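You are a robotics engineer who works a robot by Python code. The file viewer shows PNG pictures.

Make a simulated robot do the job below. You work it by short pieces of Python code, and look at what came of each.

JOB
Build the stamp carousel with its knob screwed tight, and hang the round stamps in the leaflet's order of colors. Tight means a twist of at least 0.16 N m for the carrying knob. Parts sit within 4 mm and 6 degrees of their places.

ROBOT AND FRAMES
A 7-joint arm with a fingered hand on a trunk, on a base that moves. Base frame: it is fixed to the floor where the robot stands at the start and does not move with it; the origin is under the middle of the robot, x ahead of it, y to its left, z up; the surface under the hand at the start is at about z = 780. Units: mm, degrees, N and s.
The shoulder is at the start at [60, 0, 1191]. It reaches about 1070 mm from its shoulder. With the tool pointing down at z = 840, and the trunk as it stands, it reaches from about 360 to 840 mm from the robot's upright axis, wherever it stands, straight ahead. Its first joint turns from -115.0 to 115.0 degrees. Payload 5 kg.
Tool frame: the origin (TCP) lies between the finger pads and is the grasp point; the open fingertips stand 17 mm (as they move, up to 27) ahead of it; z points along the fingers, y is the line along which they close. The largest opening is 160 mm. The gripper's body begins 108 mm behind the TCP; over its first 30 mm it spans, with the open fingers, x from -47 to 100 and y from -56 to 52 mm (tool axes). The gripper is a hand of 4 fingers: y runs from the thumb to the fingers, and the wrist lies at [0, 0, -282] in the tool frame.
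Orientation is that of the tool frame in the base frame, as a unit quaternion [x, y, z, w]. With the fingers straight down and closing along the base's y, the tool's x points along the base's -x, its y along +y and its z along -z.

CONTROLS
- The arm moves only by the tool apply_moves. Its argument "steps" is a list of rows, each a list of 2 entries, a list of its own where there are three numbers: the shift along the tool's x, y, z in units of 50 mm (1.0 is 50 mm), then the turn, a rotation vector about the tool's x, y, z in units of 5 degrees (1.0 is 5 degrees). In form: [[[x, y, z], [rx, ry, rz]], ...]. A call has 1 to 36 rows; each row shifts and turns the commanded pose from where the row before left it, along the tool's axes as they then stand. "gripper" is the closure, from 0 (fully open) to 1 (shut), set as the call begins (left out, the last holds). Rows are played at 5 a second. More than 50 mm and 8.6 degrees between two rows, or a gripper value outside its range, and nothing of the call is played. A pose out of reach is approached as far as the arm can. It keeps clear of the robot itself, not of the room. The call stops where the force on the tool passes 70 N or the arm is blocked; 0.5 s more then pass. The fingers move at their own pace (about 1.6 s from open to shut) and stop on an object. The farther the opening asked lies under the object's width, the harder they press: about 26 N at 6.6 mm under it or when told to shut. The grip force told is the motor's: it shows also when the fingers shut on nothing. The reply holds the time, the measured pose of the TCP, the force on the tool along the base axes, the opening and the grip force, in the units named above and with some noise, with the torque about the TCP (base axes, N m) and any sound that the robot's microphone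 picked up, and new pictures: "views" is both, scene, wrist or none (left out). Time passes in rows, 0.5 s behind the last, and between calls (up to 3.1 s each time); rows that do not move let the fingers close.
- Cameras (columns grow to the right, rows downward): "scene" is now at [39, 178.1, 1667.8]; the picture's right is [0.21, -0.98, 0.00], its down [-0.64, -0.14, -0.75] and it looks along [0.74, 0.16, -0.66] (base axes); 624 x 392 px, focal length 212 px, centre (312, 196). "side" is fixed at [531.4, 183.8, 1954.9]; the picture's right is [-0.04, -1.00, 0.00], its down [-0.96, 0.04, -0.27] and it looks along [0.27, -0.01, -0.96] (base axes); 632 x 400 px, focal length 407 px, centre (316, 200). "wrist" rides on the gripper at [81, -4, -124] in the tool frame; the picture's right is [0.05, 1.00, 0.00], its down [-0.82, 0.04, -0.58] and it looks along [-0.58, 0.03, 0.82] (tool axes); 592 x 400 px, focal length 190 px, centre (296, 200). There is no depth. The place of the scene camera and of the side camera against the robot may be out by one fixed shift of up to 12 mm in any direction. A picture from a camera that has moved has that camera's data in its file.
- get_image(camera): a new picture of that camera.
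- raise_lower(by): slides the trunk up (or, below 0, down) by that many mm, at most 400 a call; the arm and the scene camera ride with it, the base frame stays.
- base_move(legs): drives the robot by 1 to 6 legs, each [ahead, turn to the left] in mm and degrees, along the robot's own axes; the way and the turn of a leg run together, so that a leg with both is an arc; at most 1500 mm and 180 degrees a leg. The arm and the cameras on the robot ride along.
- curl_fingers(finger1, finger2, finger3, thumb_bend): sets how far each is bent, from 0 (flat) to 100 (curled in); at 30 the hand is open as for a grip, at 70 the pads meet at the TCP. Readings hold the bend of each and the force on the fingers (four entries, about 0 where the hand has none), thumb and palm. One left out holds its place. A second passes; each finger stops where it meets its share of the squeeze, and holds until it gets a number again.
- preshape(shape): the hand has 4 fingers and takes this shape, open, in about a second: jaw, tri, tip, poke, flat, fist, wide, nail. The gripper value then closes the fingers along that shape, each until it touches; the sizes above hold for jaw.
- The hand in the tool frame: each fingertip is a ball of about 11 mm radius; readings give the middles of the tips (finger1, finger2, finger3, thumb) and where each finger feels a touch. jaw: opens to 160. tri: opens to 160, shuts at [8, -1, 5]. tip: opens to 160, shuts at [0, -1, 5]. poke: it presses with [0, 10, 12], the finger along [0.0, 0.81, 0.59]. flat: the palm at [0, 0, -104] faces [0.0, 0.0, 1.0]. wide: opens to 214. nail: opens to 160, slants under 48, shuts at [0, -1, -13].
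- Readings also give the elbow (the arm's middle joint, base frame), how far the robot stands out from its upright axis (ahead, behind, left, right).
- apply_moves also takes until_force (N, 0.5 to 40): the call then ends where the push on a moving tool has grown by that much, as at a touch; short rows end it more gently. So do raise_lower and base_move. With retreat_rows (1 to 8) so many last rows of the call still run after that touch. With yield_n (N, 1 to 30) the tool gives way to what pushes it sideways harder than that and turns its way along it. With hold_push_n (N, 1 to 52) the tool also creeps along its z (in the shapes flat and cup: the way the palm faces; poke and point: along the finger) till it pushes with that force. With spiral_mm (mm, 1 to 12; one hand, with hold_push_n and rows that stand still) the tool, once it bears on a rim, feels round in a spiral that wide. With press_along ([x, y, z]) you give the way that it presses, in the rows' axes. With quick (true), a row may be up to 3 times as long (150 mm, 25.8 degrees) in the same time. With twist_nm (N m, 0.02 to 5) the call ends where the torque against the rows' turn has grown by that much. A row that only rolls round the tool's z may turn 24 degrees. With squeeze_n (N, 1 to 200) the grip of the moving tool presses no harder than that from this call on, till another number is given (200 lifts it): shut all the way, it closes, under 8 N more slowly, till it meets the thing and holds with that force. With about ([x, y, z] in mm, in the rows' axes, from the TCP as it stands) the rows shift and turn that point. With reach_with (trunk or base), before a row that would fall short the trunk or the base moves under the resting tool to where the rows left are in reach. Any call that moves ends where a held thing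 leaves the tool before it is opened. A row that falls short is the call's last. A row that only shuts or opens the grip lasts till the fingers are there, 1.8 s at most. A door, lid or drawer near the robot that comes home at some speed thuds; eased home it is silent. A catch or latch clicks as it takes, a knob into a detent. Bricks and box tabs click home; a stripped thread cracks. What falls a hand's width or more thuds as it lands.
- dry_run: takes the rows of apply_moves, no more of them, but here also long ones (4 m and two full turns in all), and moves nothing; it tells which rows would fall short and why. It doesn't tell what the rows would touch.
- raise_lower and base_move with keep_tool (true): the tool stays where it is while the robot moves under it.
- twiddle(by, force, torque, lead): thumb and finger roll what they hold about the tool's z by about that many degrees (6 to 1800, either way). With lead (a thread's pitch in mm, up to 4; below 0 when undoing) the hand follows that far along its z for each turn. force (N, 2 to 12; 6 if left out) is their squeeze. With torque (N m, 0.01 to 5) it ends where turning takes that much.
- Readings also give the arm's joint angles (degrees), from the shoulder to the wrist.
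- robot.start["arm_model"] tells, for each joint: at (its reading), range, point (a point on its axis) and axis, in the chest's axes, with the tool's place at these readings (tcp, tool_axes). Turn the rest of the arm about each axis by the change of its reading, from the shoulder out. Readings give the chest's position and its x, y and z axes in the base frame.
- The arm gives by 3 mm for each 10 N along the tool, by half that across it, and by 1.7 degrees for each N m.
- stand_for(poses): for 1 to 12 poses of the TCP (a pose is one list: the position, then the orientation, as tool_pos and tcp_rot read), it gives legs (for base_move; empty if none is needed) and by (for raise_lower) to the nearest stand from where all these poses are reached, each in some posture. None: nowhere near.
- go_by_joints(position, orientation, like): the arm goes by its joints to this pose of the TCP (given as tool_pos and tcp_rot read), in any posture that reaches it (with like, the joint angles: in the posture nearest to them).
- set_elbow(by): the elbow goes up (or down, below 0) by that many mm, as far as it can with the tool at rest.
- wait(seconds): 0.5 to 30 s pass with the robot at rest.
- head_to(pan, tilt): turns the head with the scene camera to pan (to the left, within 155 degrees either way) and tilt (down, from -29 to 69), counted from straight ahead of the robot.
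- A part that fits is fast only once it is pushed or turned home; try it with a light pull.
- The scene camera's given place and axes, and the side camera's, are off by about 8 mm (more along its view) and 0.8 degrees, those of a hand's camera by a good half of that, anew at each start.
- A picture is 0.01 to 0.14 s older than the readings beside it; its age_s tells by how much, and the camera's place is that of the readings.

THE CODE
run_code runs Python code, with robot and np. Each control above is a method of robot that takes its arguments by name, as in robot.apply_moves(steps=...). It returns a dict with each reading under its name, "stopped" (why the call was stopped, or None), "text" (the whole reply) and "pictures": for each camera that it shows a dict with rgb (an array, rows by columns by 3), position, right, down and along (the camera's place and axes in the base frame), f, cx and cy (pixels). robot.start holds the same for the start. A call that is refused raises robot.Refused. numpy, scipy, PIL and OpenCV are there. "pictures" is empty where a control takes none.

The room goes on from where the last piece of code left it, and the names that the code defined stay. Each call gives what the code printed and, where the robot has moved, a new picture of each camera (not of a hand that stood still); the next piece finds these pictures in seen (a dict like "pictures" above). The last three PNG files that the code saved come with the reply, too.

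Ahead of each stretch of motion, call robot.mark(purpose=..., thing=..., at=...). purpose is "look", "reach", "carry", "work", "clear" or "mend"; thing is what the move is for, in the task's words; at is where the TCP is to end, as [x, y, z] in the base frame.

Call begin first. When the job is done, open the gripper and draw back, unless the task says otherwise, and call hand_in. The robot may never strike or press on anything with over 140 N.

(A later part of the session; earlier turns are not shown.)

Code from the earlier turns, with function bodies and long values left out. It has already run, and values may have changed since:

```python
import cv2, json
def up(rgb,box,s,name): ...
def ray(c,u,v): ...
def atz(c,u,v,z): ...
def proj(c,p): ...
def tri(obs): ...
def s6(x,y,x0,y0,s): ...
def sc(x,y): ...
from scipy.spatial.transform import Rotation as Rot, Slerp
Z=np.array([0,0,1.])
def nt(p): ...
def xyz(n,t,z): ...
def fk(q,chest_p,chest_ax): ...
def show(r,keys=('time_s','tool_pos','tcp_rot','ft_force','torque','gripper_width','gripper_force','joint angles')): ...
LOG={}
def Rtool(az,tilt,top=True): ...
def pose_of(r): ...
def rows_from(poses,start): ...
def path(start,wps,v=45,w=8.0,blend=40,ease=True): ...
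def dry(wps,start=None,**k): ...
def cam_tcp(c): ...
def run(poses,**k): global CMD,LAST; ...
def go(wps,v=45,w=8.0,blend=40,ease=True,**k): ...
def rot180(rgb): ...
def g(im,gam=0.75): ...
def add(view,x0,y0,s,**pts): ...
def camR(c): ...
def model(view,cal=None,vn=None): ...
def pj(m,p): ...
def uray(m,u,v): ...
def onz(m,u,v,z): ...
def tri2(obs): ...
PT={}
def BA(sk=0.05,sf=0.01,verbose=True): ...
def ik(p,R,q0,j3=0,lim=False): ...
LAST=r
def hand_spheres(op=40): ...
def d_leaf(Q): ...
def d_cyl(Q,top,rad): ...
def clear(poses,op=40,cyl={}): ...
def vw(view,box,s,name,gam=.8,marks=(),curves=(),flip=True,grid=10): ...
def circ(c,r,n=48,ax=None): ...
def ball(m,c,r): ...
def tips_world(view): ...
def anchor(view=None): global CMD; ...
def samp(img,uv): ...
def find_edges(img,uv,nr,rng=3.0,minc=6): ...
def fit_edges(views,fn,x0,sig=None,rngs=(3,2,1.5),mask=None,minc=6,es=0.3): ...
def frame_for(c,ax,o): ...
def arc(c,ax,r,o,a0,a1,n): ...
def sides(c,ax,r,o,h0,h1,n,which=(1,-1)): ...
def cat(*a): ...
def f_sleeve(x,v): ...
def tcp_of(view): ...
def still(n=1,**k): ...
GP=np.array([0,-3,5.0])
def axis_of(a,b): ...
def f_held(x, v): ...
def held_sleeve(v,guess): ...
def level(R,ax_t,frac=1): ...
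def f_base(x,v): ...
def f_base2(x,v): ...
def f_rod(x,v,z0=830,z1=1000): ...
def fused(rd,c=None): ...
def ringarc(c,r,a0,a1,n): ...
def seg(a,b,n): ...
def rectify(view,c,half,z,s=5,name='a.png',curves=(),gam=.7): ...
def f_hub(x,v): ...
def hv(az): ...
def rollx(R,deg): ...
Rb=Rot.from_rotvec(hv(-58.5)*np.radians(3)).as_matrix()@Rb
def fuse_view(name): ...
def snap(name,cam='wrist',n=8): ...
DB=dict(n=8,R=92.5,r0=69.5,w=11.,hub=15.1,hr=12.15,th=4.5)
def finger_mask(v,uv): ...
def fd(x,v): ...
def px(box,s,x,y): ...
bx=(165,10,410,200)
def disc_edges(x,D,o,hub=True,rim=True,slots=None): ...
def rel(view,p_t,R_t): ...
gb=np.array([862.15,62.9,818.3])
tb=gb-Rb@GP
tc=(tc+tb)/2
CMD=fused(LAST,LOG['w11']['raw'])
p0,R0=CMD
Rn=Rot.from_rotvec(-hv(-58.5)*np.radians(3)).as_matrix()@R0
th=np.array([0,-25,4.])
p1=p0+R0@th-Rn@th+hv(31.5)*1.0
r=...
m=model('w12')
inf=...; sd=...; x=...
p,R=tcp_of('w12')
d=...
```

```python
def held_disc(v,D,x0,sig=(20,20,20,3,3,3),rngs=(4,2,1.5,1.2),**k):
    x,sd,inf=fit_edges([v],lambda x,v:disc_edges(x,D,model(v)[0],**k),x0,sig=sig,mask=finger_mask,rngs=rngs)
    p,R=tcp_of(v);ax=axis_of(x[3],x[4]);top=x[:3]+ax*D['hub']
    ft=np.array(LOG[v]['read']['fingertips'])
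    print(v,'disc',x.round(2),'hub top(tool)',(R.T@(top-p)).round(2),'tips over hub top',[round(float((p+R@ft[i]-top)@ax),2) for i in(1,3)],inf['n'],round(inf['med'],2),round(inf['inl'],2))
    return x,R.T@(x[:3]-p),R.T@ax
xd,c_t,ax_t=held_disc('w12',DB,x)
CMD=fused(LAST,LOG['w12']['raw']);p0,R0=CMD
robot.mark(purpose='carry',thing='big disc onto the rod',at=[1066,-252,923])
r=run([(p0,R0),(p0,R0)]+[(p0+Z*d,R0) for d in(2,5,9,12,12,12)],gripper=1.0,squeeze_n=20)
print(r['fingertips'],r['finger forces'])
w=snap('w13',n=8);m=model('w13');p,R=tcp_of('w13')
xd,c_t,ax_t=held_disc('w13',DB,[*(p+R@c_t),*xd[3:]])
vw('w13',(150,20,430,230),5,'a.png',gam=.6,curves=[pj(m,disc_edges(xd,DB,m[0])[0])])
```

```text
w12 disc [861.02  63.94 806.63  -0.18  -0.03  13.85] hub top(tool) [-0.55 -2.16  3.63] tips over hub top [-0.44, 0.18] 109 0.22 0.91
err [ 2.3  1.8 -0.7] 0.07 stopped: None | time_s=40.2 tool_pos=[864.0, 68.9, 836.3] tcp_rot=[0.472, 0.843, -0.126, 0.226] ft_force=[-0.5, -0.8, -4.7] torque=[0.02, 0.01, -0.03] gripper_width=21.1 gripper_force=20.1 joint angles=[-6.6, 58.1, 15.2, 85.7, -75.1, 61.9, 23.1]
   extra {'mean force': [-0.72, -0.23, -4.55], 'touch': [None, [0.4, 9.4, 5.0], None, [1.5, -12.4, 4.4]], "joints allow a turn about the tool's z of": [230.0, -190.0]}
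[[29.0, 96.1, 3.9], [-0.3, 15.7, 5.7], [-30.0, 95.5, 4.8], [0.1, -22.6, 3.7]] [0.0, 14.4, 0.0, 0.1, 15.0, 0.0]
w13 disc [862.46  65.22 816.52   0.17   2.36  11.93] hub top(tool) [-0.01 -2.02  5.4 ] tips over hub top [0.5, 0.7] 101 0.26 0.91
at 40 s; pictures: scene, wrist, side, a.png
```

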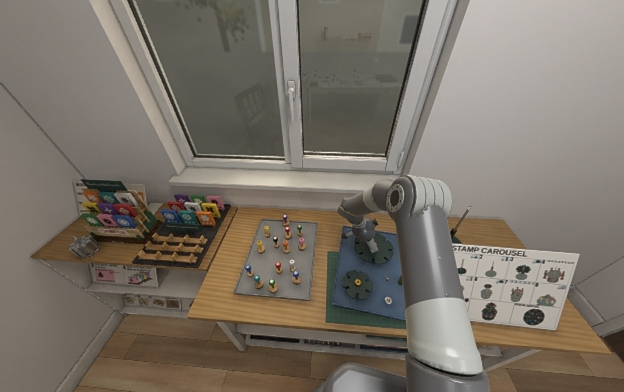

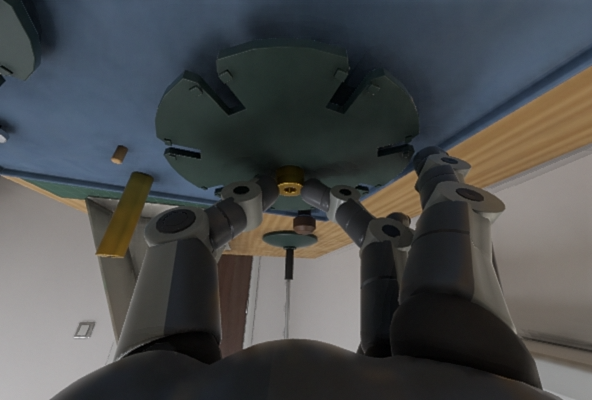

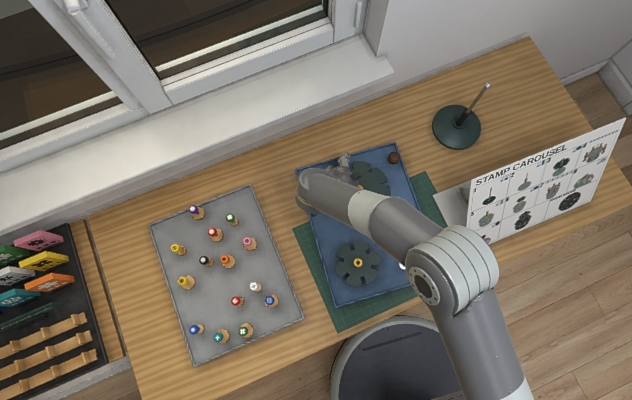

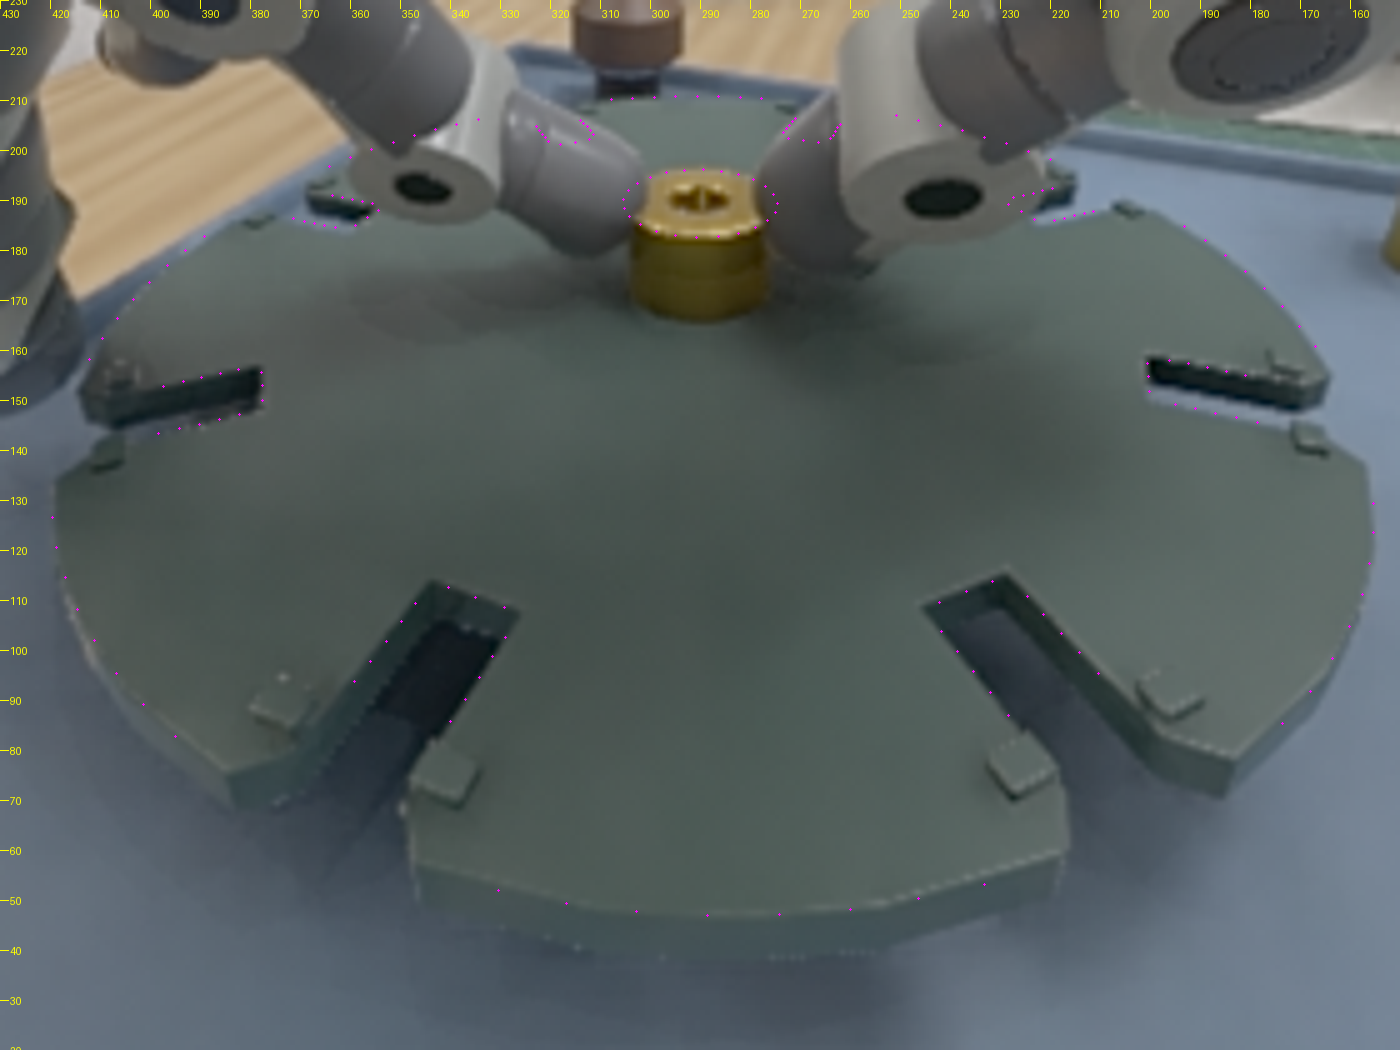

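```python
r=robot.wait(seconds=2.5);LAST=r;show(r);print(r['fingertips'],r['finger forces'])
w=snap('w14',n=8);p,R=tcp_of('w14')
xd,c_t,ax_t=held_disc('w14',DB,[*(p+R@c_t),*xd[3:]])
a,b=LOG['w13']['rgb'],LOG['w14']['rgb']
for nm,(u0,v0,u1,v1) in dict(hub=(278,162,306,200),slotL=(320,60,390,125),slotR=(180,60,250,125)).items():
    A=a[v0:v1,u0:u1].mean(2).astype(np.float32);B=b[v0:v1,u0:u1].mean(2).astype(np.float32)
    M=np.eye(2,3,dtype=np.float32);cv2.findTransformECC(A,B,M,cv2.MOTION_TRANSLATION,(3,50,1e-6),None,1);print(nm,M[:,2])
```

```text
stopped: None | time_s=42.8 tool_pos=[864.0, 68.8, 836.3] tcp_rot=[0.472, 0.843, -0.126, 0.226] ft_force=[-0.5, 0.0, -4.9] torque=[0.03, -0.01, 0.0] gripper_width=21.1 gripper_force=20.3 joint angles=[-6.6, 58.1, 15.2, 85.6, -75.1, 61.9, 23.1]
   extra {'mean force': [-0.45, -0.3, -4.35], 'touch': [None, [0.3, 8.5, 6.3], None, [0.7, -13.0, 5.0]]}
[[29.0, 96.1, 3.9], [-0.3, 15.7, 5.7], [-30.0, 95.5, 4.8], [0.1, -22.6, 3.7]] [0.1, 14.5, 0.0, 0.1, 15.0, 0.0]
w14 disc [862.69  65.27 816.63   0.28   2.32  11.86] hub top(tool) [-0.02 -2.09  5.47] tips over hub top [0.54, 0.77] 99 0.21 0.89
hub [-0.006 -0.008]
slotL [0.11  0.187]
slotR [-0.003  0.023]
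at 43 s; pictures: scene, wrist, side
```

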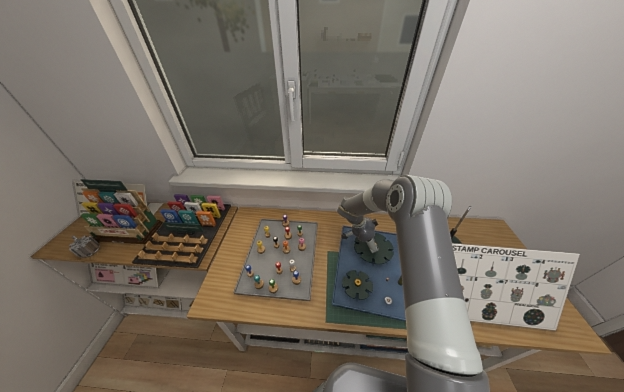

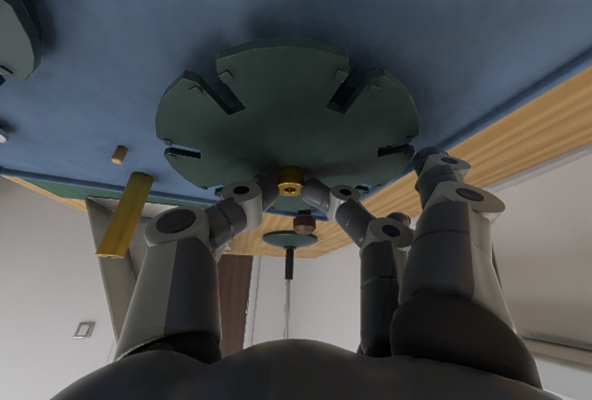

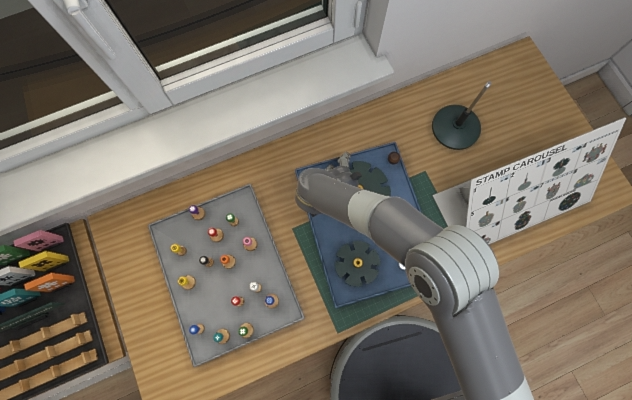

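```python
p0,R0=CMD
rod=PT['rod'].copy()
Rv=level(R0,ax_t,0.8)
hb=hv(-58.5)
vA=np.array([*(rod[:2]-hb[:2]*150),1040.])
wps=[(p0+Z*45,R0),(p0+Z*110+hb*60,Rv),(vA,Rv)]
ps=path(CMD,wps,v=26,blend=30)
ps=[(p0+Z*4,R0)]+ps
print(len(ps),clear(ps,24))
r=run(ps)
print(r['fingertips'],r['finger forces'])
w=snap('w15',n=10);p,R=tcp_of('w15');a_=R@ax_t
xd,c_t,ax_t=held_disc('w15',DB,[*(p+R@c_t),-np.degrees(a_[1]),np.degrees(a_[0]),xd[5]])
m=model('w15')
vw('w15',(100,20,440,280),4.5,'a.png',gam=.7,marks=[pj(m,PT[k]) for k in('rod','tabBR','footBR','lfTR','gus')],curves=[pj(m,disc_edges(xd,DB,m[0])[0])])
```

```text
15 {}
!! stopped/short: stopped in row 4: the held thing left the tool; the commanded pose is now the measured one err [-119.825  195.876 -184.5  ] 1.6666352921044805
stopped: stopped in row 4: the held thing left the tool; the commanded pose is now the measured one | time_s=43.8 tool_pos=[867.0, 68.0, 855.5] tcp_rot=[0.471, 0.843, -0.125, 0.228] ft_force=[0.5, 0.7, -0.6] torque=[-0.02, 0.0, 0.0] gripper_width=10.4 gripper_force=19.9 joint angles=[-6.7, 56.0, 15.0, 86.3, -74.0, 62.5, 21.6]
   extra {"joints allow a turn about the tool's z of": [230.0, -190.0], 'stopped in row 4': 'the held thing left the tool; the commanded pose is now the measured one'}
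[[30.2, 95.9, 4.1], [0.1, 4.0, 0.0], [-29.6, 93.3, 4.1], [0.3, -13.7, 1.6]] [0.0, 0.0, 0.0, 0.0, 0.0, 0.0]
w15 disc [864.1   65.2  836.36   0.97   3.19  10.98] hub top(tool) [ 0.02 -2.58  4.44] tips over hub top [3.97, 1.76] 20 0.23 0.9
at 44 s; pictures: scene, wrist, side, a.png
```

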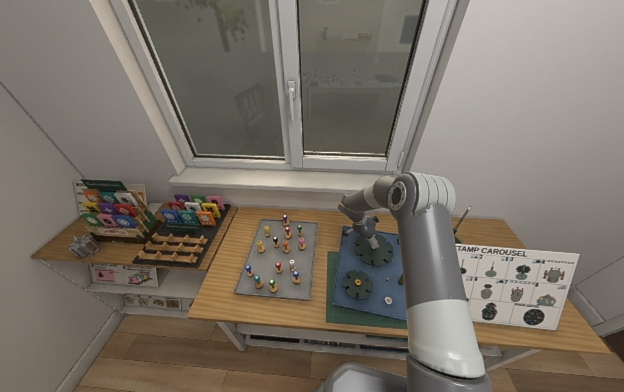

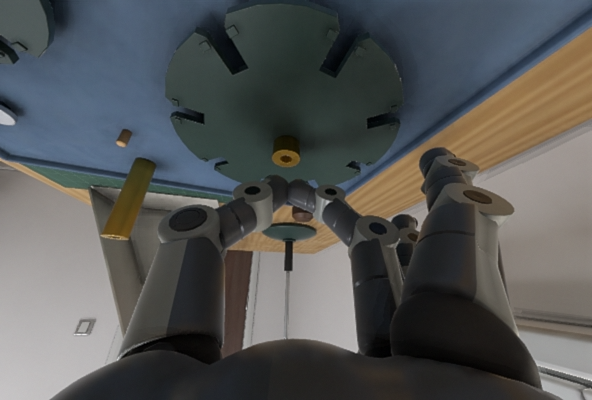

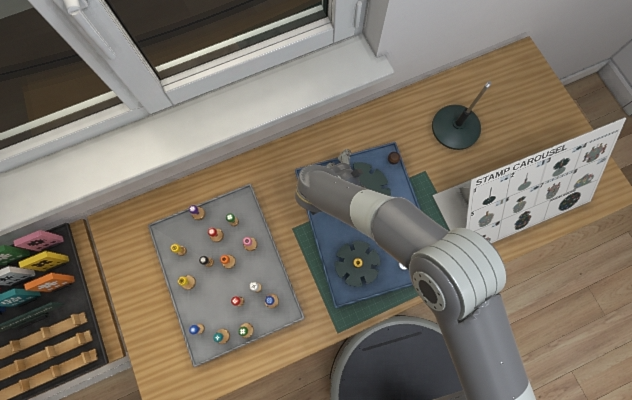

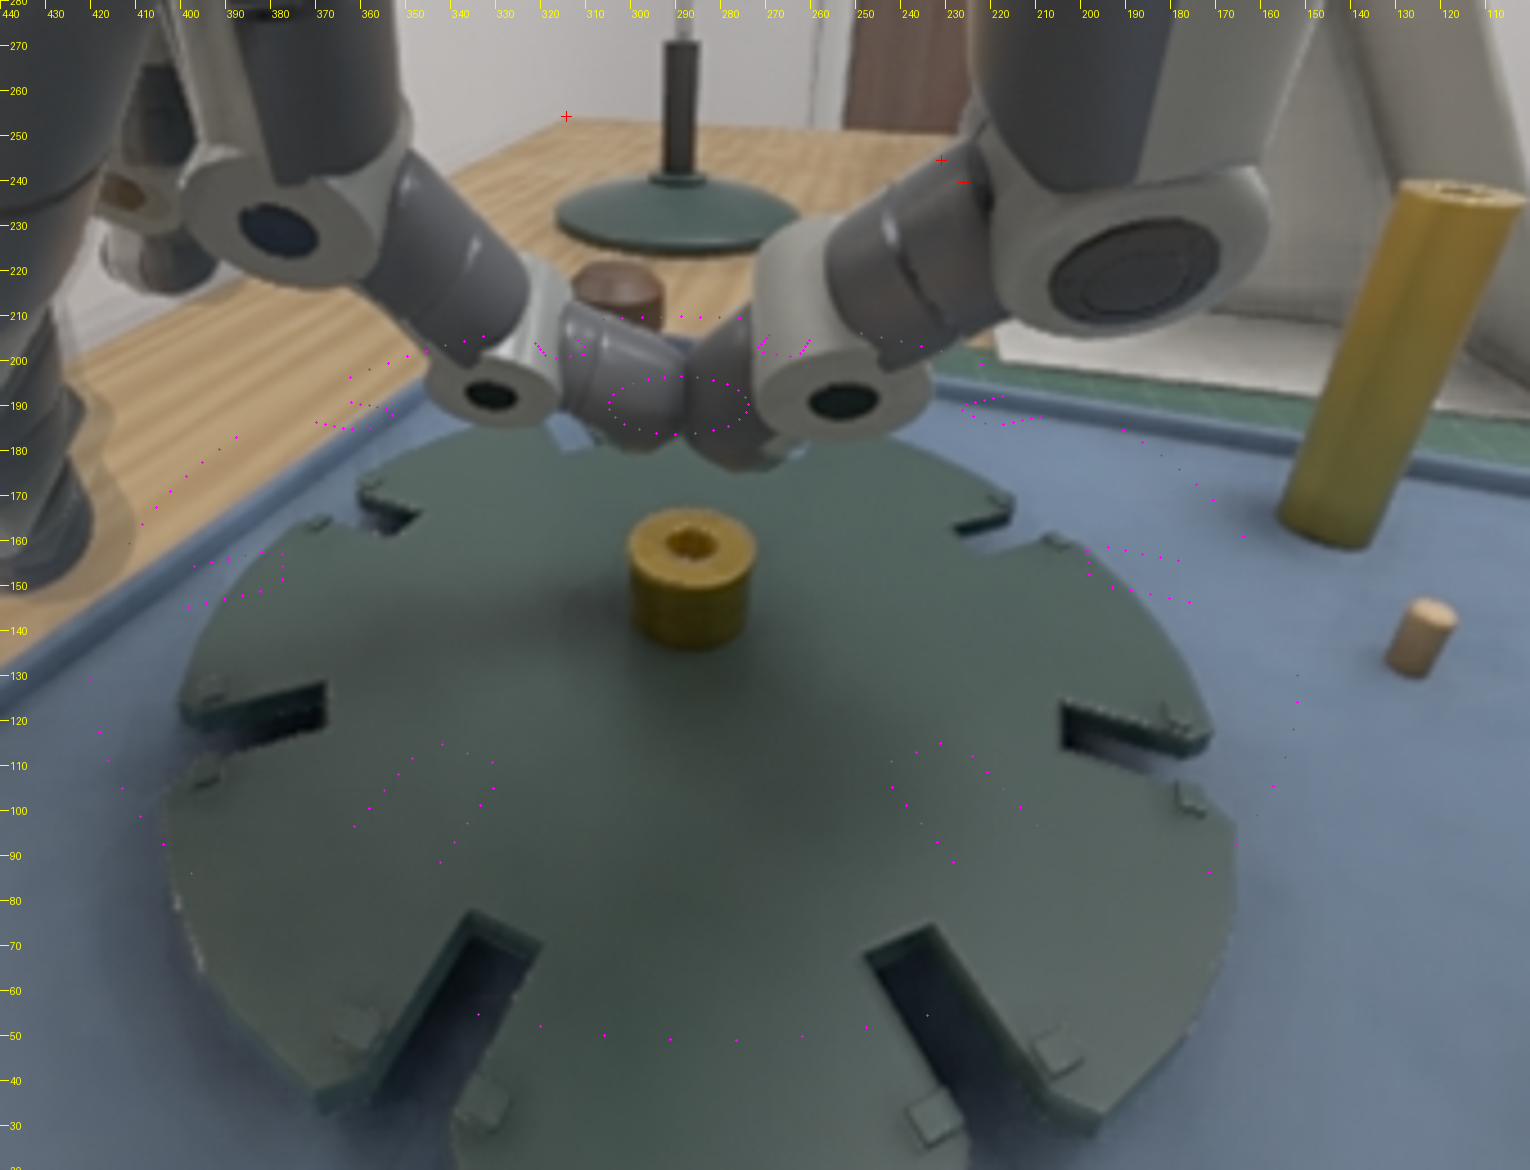

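```python
robot.mark(purpose='mend',thing='big disc, grip anew lower on its hub',at=[863,66,815])
xd,c_t,ax_t=held_disc('w15',DB,[862,63.5,806.4,0,0,12],rngs=(6,4,2,1.5,1.2))
r=robot.preshape(shape='nail');LAST=r;print(r['fingertips'],r['bend'])
CMD=fused(LAST)
r=still(1,gripper=0.76)
print(r['fingertips'],r['bend'])
w=snap('w16',n=10)
vw('w16',(200,150,400,260),7.5,'a.png',gam=.6)
vw('w7',(200,150,400,260),7.5,'b.png',gam=.6)
```

```text
w15 disc [861.57  63.41 806.3    0.09   0.23  10.59] hub top(tool) [15.46 -6.36 30.19] tips over hub top [33.89, 32.28] 140 0.19 0.96
[[29.8, 123.4, -13.9], [-0.1, 87.8, 6.5], [-29.6, 123.8, -14.4], [0.1, -87.9, 6.1]] [1.0, 31.0, 1.0, 32.0]
err [-0.1 -0.8 -0.6] 0.08 stopped: None | time_s=48.2 tool_pos=[866.6, 68.0, 855.7] tcp_rot=[0.471, 0.843, -0.123, 0.229] ft_force=[-0.1, 0.1, 1.6] torque=[-0.03, 0.01, 0.0] gripper_width=38.9 gripper_force=0.1 joint angles=[-6.7, 56.0, 15.0, 86.2, -74.0, 62.5, 21.6]
   extra {'mean force': [0.1, -0.03, -0.06], "joints allow a turn about the tool's z of": [230.0, -190.0]}
[[30.6, 125.0, -14.8], [-0.4, 29.7, -12.5], [-30.1, 122.0, -12.3], [-0.3, -32.0, -14.4]] [1.0, 65.0, 3.0, 50.0]
at 48 s; pictures: scene, wrist, side, a.png, b.png
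```

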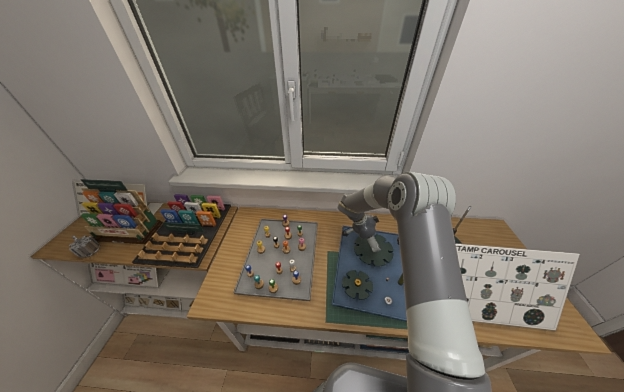

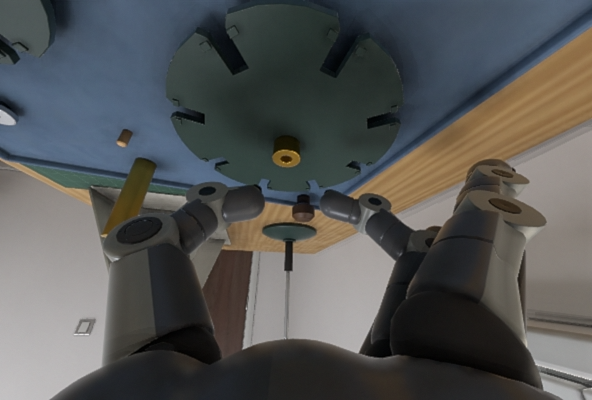

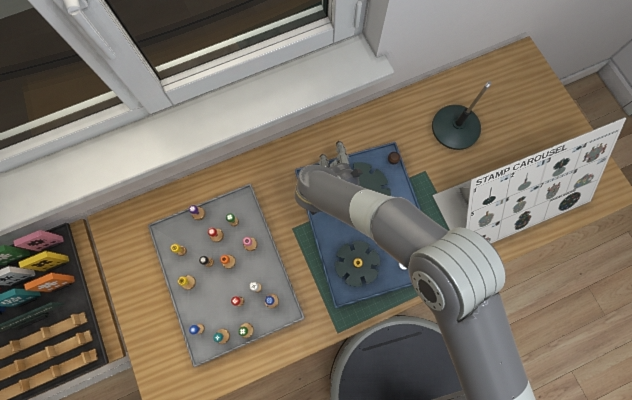

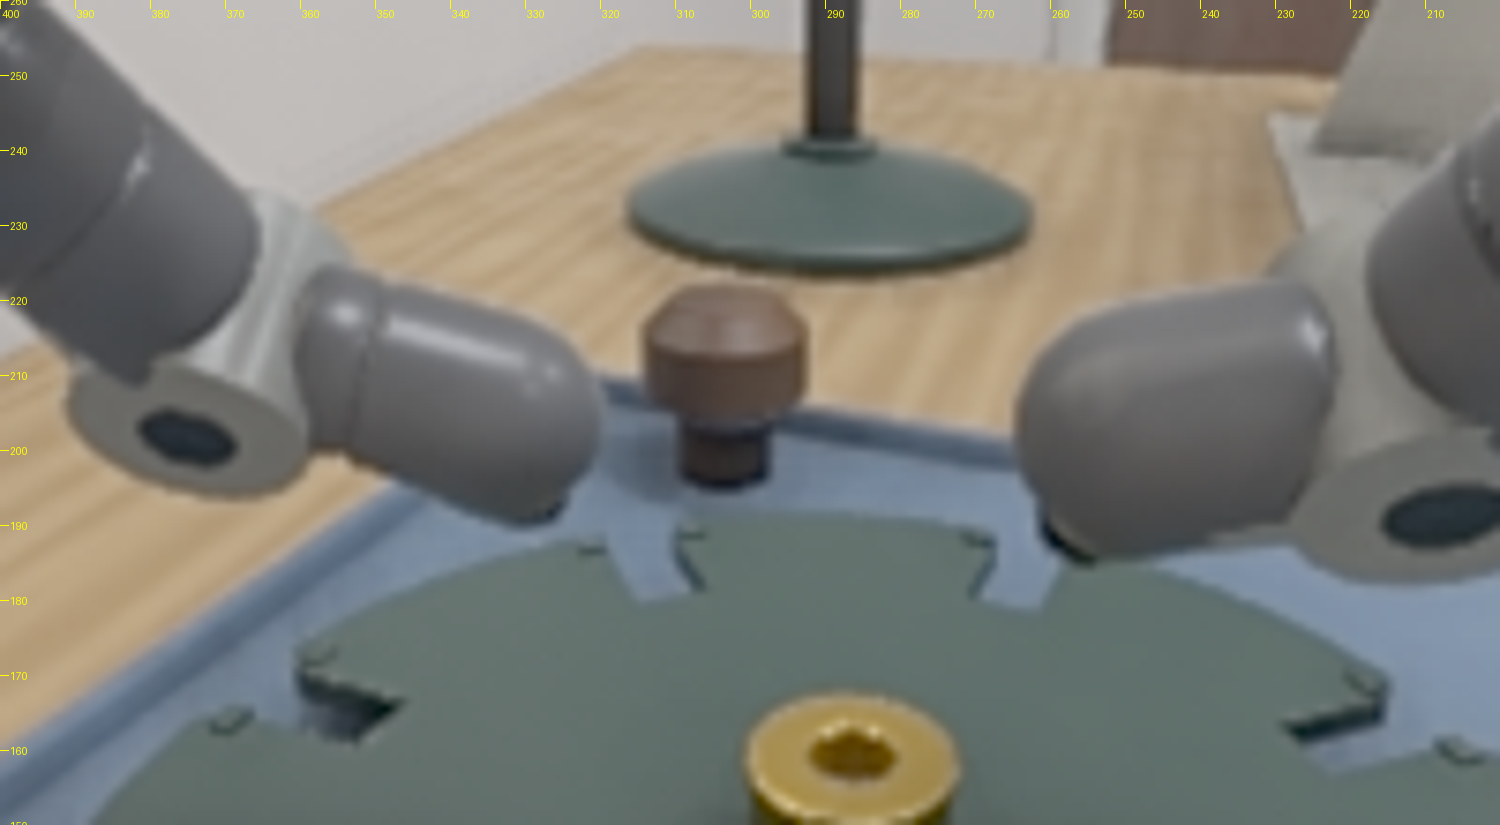

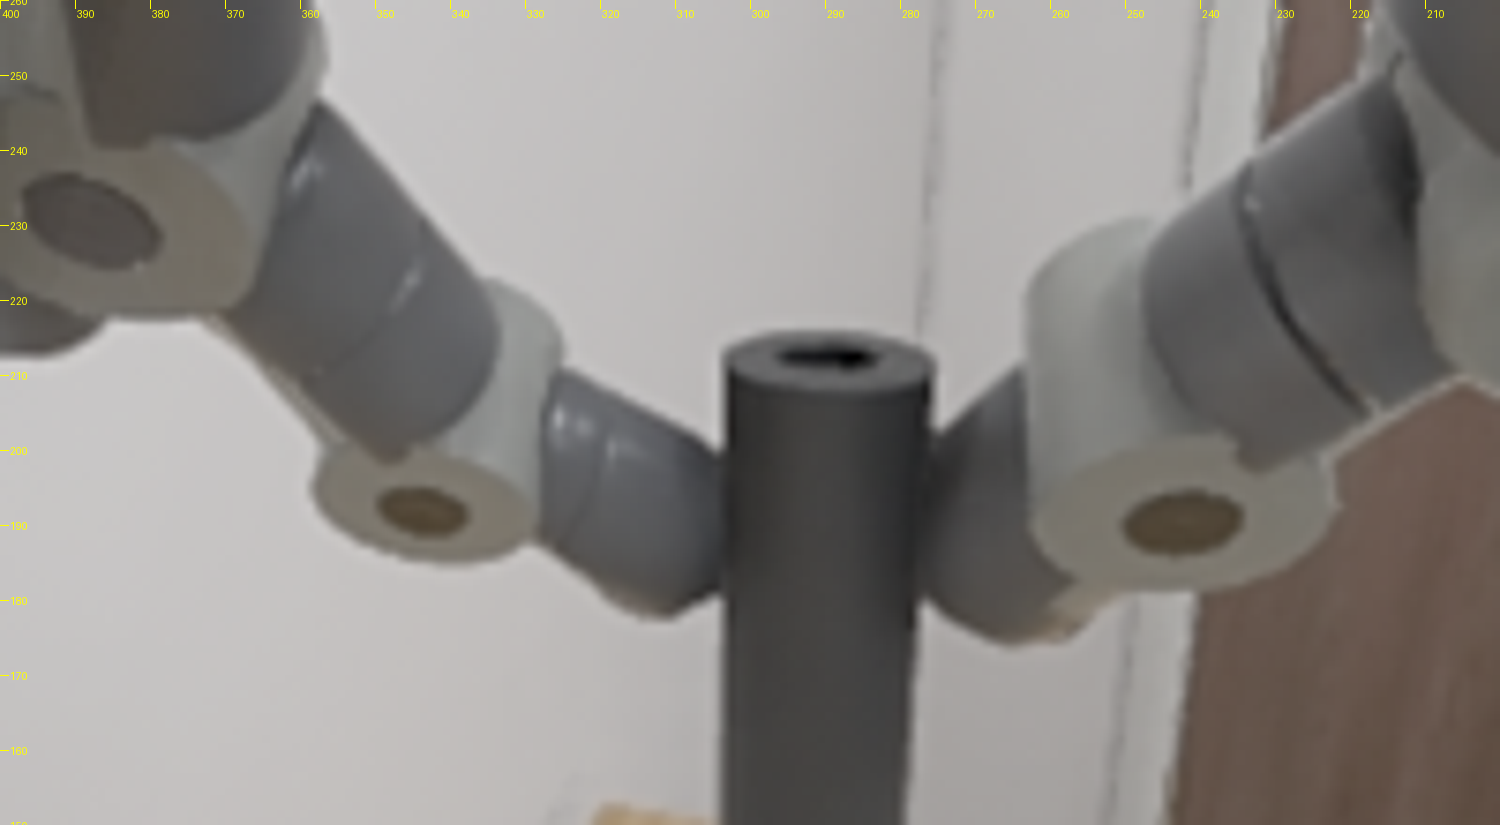

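```python
GN=np.array([0,-2.0,-13.4])
xd,c_t,ax_t=held_disc('w16',DB,xd)
Rb=Rtool(-58.5,29,False)
gb=np.array([xd[0],xd[1],xd[2]+11.5]);tb=gb-Rb@GN
tc,_=rel('w16',tb,Rb);print(tb,tc)
r=go([(tc+Z*20,Rb),(tc+Z*8,Rb)],v=14,blend=8)
r=run([(tc+Z*d,Rb) for d in(6.5,5,3.5,2,0.5,-1)],until_force=2.5)
print(r['fingertips'])
w=snap('w17',n=8);m=model('w17')
xd,c_t,ax_t=held_disc('w17',DB,xd)
p,R=tcp_of('w17')
for t in(r['fingertips'][1],r['fingertips'][3],r['fingertips'][0]):
    d=p+R@t-xd[:3];print('tip rel plate centre: ahead',d@hv(-58.5),'left',d@hv(31.5),'up',d[2])
vw('w17',(200,150,400,260),7.5,'a.png',gam=.6)
```

```text
w16 disc [862.21  63.73 806.83  -0.01   0.06  10.55] hub top(tool) [15.24 -6.22 30.31] tips over hub top [45.15, 46.27] 173 0.21 0.94
[867.311  59.232 806.607] [867.763  59.442 806.628]
err [-2.1  0.2  0.1] 0.35 stopped: None | time_s=49.7 tool_pos=[865.7, 59.6, 814.7] tcp_rot=[0.472, 0.846, -0.123, 0.216] ft_force=[-0.8, -0.4, 0.0] torque=[0.05, 0.01, 0.03] gripper_width=38.9 gripper_force=0.0 joint angles=[-5.9, 60.0, 14.3, 85.2, -74.1, 58.9, 23.5]
   extra {"joints allow a turn about the tool's z of": [230.0, -190.0]}
!! stopped/short: stopped in row 6: the force on the tool changed by as much as was asked; the commanded pose now lies on the row's line, as far along as the tool got err [-1.763  1.058  1.372] 0.44626621420021884
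stopped: stopped in row 6: the force on the tool changed by as much as was asked; the commanded pose now lies on the row's line, as far along as the tool got | time_s=51.7 tool_pos=[866.0, 60.5, 807.0] tcp_rot=[0.472, 0.846, -0.123, 0.215] ft_force=[0.4, -0.1, 0.4] torque=[0.0, 0.03, 0.0] gripper_width=38.4 gripper_force=0.1 joint angles=[-6.1, 60.9, 14.1, 84.5, -74.1, 58.7, 23.6]
   extra {'touch': [None, None, None, [7.2, -23.7, -1.4]], "joints allow a turn about the tool's z of": [230.0, -190.0], 'stopped in row 6': "the force on the tool changed by as much as was asked; the commanded pose now lies on the row's line, as far along as the tool got"}
[[30.6, 125.0, -14.8], [0.1, 29.1, -12.2], [-30.1, 122.0, -12.3], [-0.3, -32.0, -14.4]]
w17 disc [861.42  64.56 805.84  -0.2    0.14  10.5 ] hub top(tool) [ -1.1   -2.05 -15.1 ] tips over hub top [-3.14, -0.97] 124 0.27 0.91
tip rel plate centre: ahead 0.24984331042707972 left 31.19442354682877 up 12.238814998987777
tip rel plate centre: ahead -0.3272849485936158 left -29.896345566716946 up 14.646072503075175
tip rel plate centre: ahead -27.94707671106859 left 126.97564623426953 up -0.5951670143379033
at 52 s; pictures: scene, wrist, side, a.png
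```

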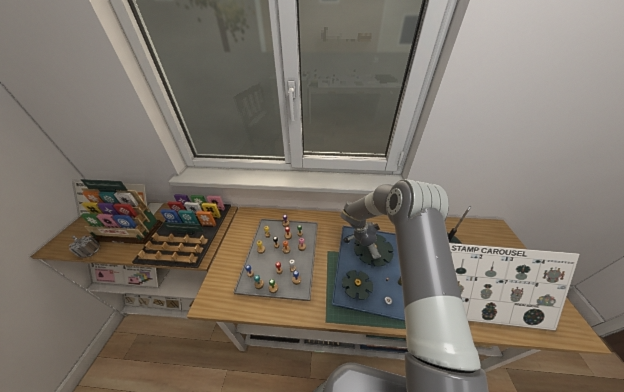

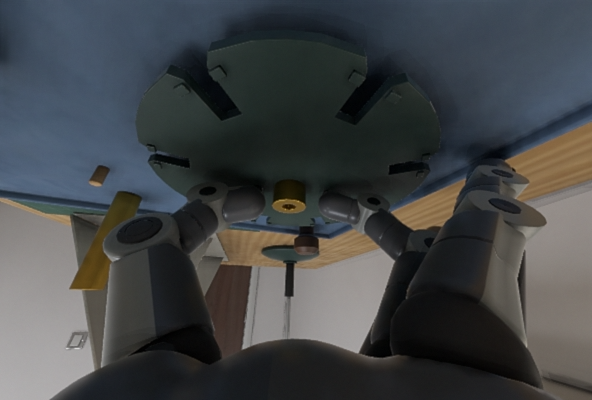

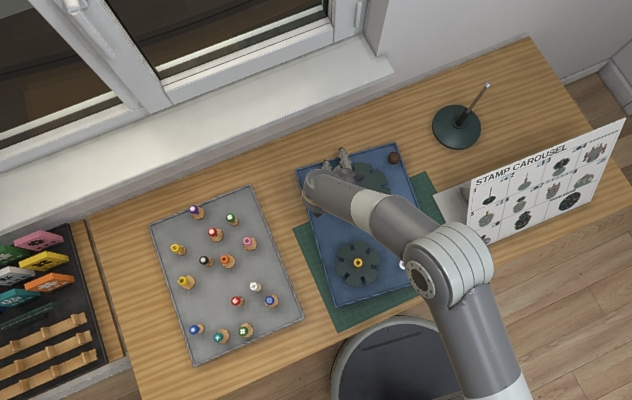

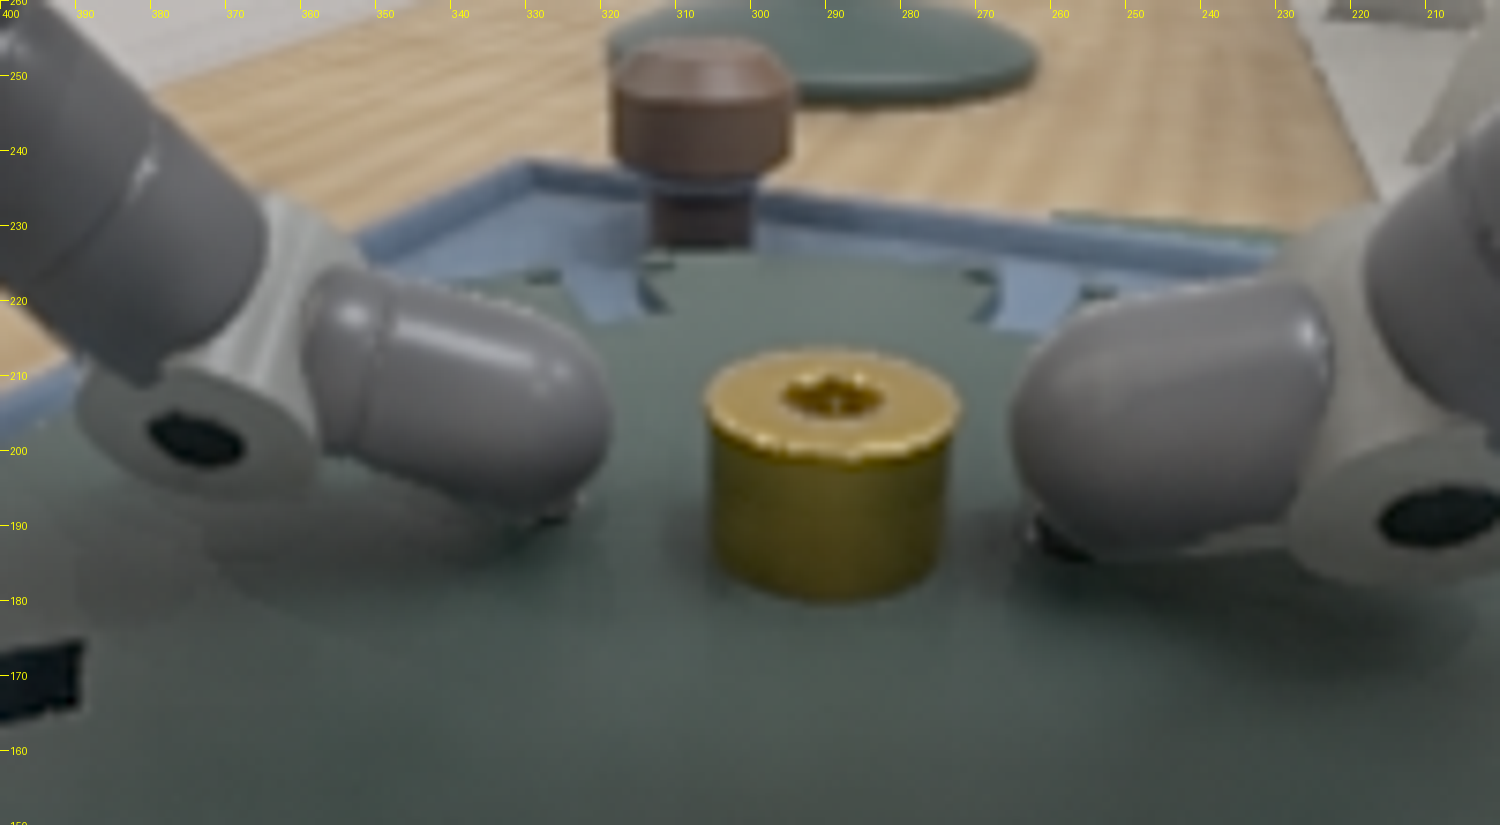

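```python
CMD=fused(LAST,LOG['w17']['raw'])
r=still(1,gripper=1.0,squeeze_n=26)
print(r['fingertips'],r['finger forces'],r['bend'])
r=robot.curl_fingers(finger1=0,finger3=0);LAST=r;show(r);print(r['fingertips'],r['finger forces'],r['bend'])
w=snap('w18',n=8);m=model('w18')
xd,c_t,ax_t=held_disc('w18',DB,xd)
vw('w18',(200,150,400,260),7.5,'a.png',gam=.6)
```

```text
err [-0.3  0.1 -1.1] 0.13 stopped: None | time_s=53.4 tool_pos=[866.1, 60.4, 806.5] tcp_rot=[0.472, 0.846, -0.122, 0.216] ft_force=[-1.1, 0.0, 1.0] torque=[0.11, -0.13, 0.04] gripper_width=17.1 gripper_force=14.0 joint angles=[-6.1, 60.9, 14.0, 84.6, -74.1, 58.5, 23.8]
   extra {'mean force': [-0.24, -0.34, 0.63], 'touch': [[35.1, 112.3, 3.9], [-0.1, 8.5, -13.0], None, [-0.2, -14.0, -14.3]], "joints allow a turn about the tool's z of": [230.0, -190.0]}
[[29.6, 112.2, -4.4], [-0.6, 17.6, -13.1], [-30.4, 108.3, -3.0], [-0.2, -24.3, -14.7]] [1.1, 8.4, 0.0, 0.1, 9.8, 0.0] [12.0, 72.0, 14.0, 55.0]
stopped: None | time_s=54.4 tool_pos=[866.3, 60.8, 806.5] tcp_rot=[0.471, 0.846, -0.122, 0.217] ft_force=[0.0, -0.4, -0.5] torque=[-0.01, -0.01, 0.01] gripper_width=137.9 gripper_force=10.6 joint angles=[-6.1, 61.0, 14.0, 84.5, -74.1, 58.6, 23.7]
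   extra {'mean force': [0.63, 0.48, 0.15], 'touch': [None, [-0.2, 9.2, -12.9], None, [0.2, -12.3, -14.5]]}
[[30.3, 126.0, -15.6], [-0.6, 17.6, -13.1], [-29.4, 123.4, -12.7], [0.4, -23.4, -15.3]] [0.0, 10.7, 0.0, 0.1, 10.1, 0.0] [0.0, 72.0, 2.0, 55.0]
w18 disc [861.2   64.76 805.5   -0.11   0.01  10.34] hub top(tool) [ -0.93  -2.   -15.91] tips over hub top [-2.67, -1.13] 100 0.26 0.85
at 54 s; pictures: scene, wrist, side, a.png
```

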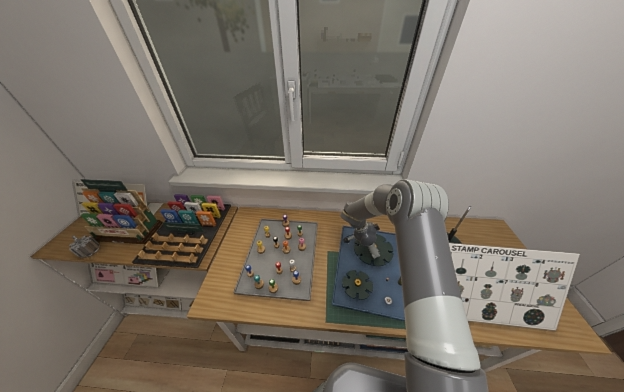

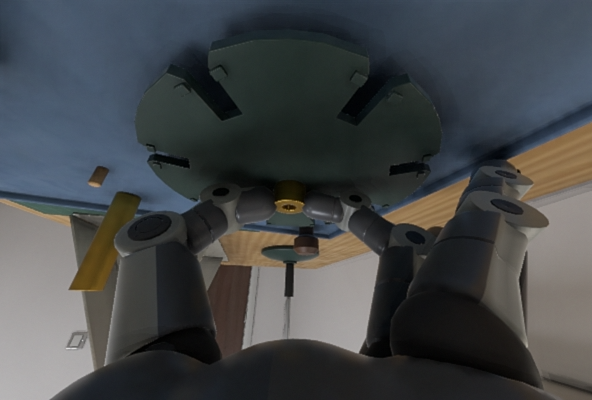

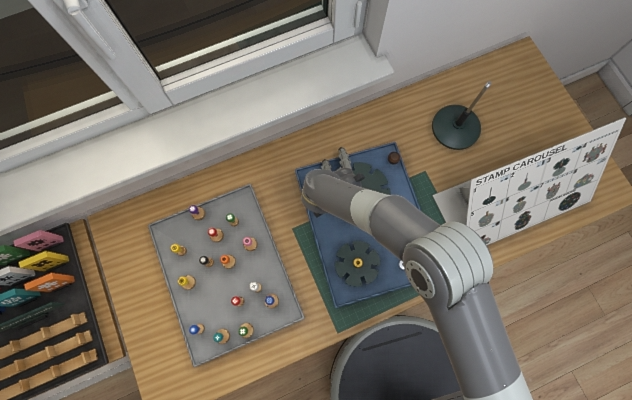

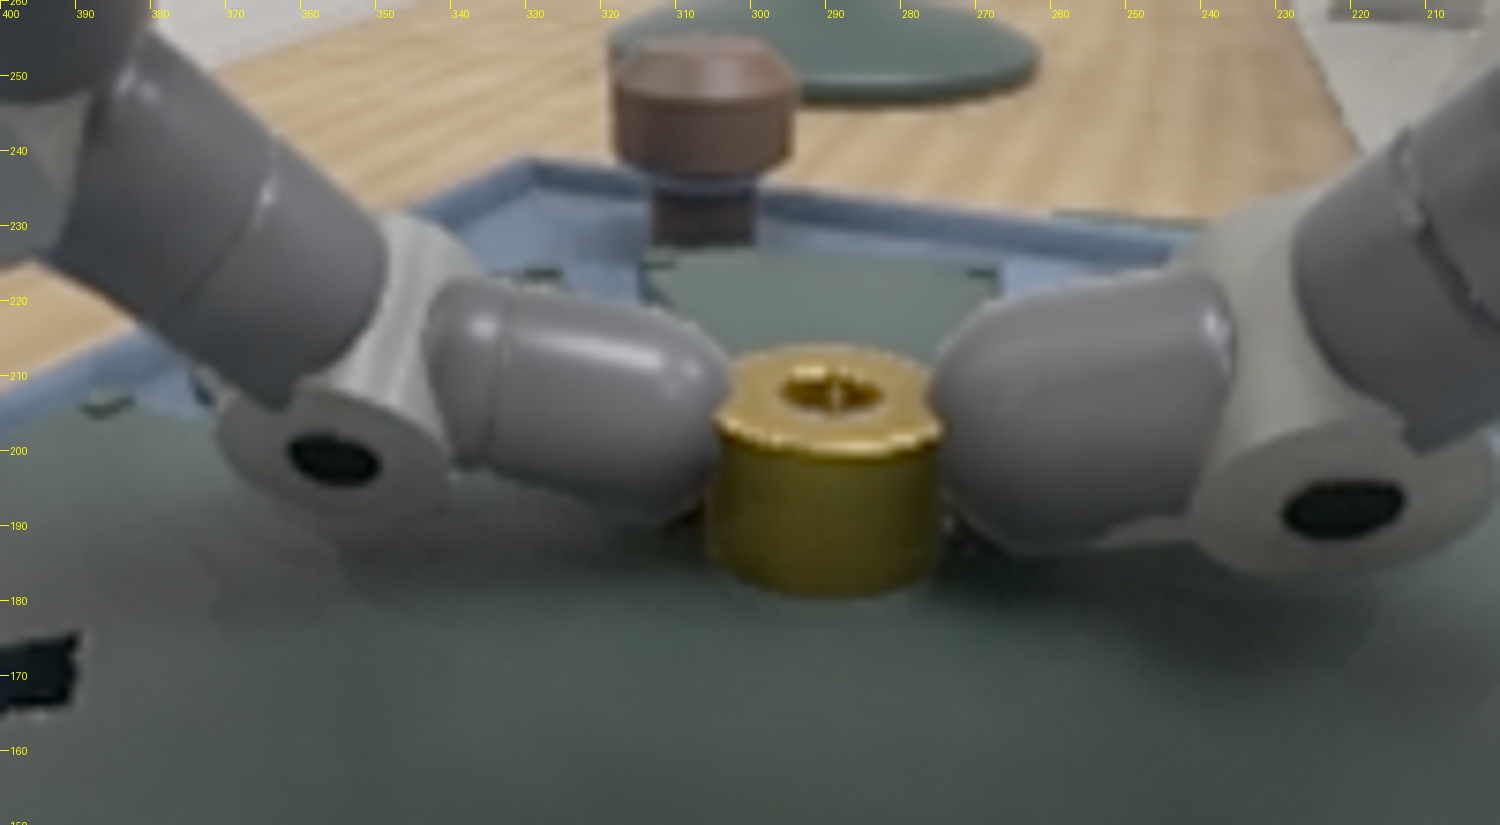

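```python
r=still(7,gripper=1.0,squeeze_n=26)
print(r['fingertips'],r['finger forces'],r['bend'])
r=robot.curl_fingers(finger1=0,finger3=0);LAST=r;show(r);print(r['fingertips'],r['finger forces'],r['bend'])
w=snap('w19',n=8);m=model('w19')
xd,c_t,ax_t=held_disc('w19',DB,xd)
vw('w19',(200,150,400,260),7.5,'a.png',gam=.6)
```

```text
err [1.  1.3 0.4] 1.01 stopped: None | time_s=56.3 tool_pos=[867.4, 61.6, 808.0] tcp_rot=[0.473, 0.845, -0.115, 0.219] ft_force=[1.7, 1.3, 0.5] torque=[0.3, -0.36, 0.01] gripper_width=14.7 gripper_force=25.8 joint angles=[-5.9, 60.5, 14.0, 85.2, -74.5, 57.5, 25.0]
   extra {'mean force': [-0.01, 0.8, 0.24], 'touch': [[33.7, 107.7, 5.5], [0.0, 9.7, -11.1], None, [-0.6, -13.3, -14.1]], "joints allow a turn about the tool's z of": [230.0, -190.0]}
[[30.5, 106.6, -2.2], [-0.7, 16.6, -12.1], [-29.8, 99.1, 3.0], [-0.6, -21.6, -14.3]] [4.1, 22.6, 0.1, 0.1, 22.2, 0.0] [16.0, 72.0, 23.0, 56.0]
stopped: None | time_s=57.2 tool_pos=[866.4, 59.4, 807.9] tcp_rot=[0.471, 0.846, -0.121, 0.218] ft_force=[0.7, -0.6, 0.4] torque=[0.01, -0.09, 0.0] gripper_width=135.7 gripper_force=23.6 joint angles=[-6.1, 60.8, 14.0, 84.7, -74.2, 58.4, 24.0]
   extra {'mean force': [0.28, 0.61, 0.75], 'touch': [None, [-0.2, 10.3, -8.9], None, [0.4, -13.4, -14.0]]}
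[[30.1, 125.6, -16.5], [-0.7, 16.6, -12.1], [-29.6, 122.0, -12.7], [-0.6, -21.6, -14.3]] [0.1, 23.6, 0.0, 0.0, 23.4, 0.1] [0.0, 72.0, 2.0, 56.0]
w19 disc [861.9   64.4  806.14  -0.26   0.15   9.46] hub top(tool) [ -0.93  -1.34 -15.41] tips over hub top [-2.93, -1.24] 100 0.3 0.89
at 57 s; pictures: scene, wrist, side, a.png
```

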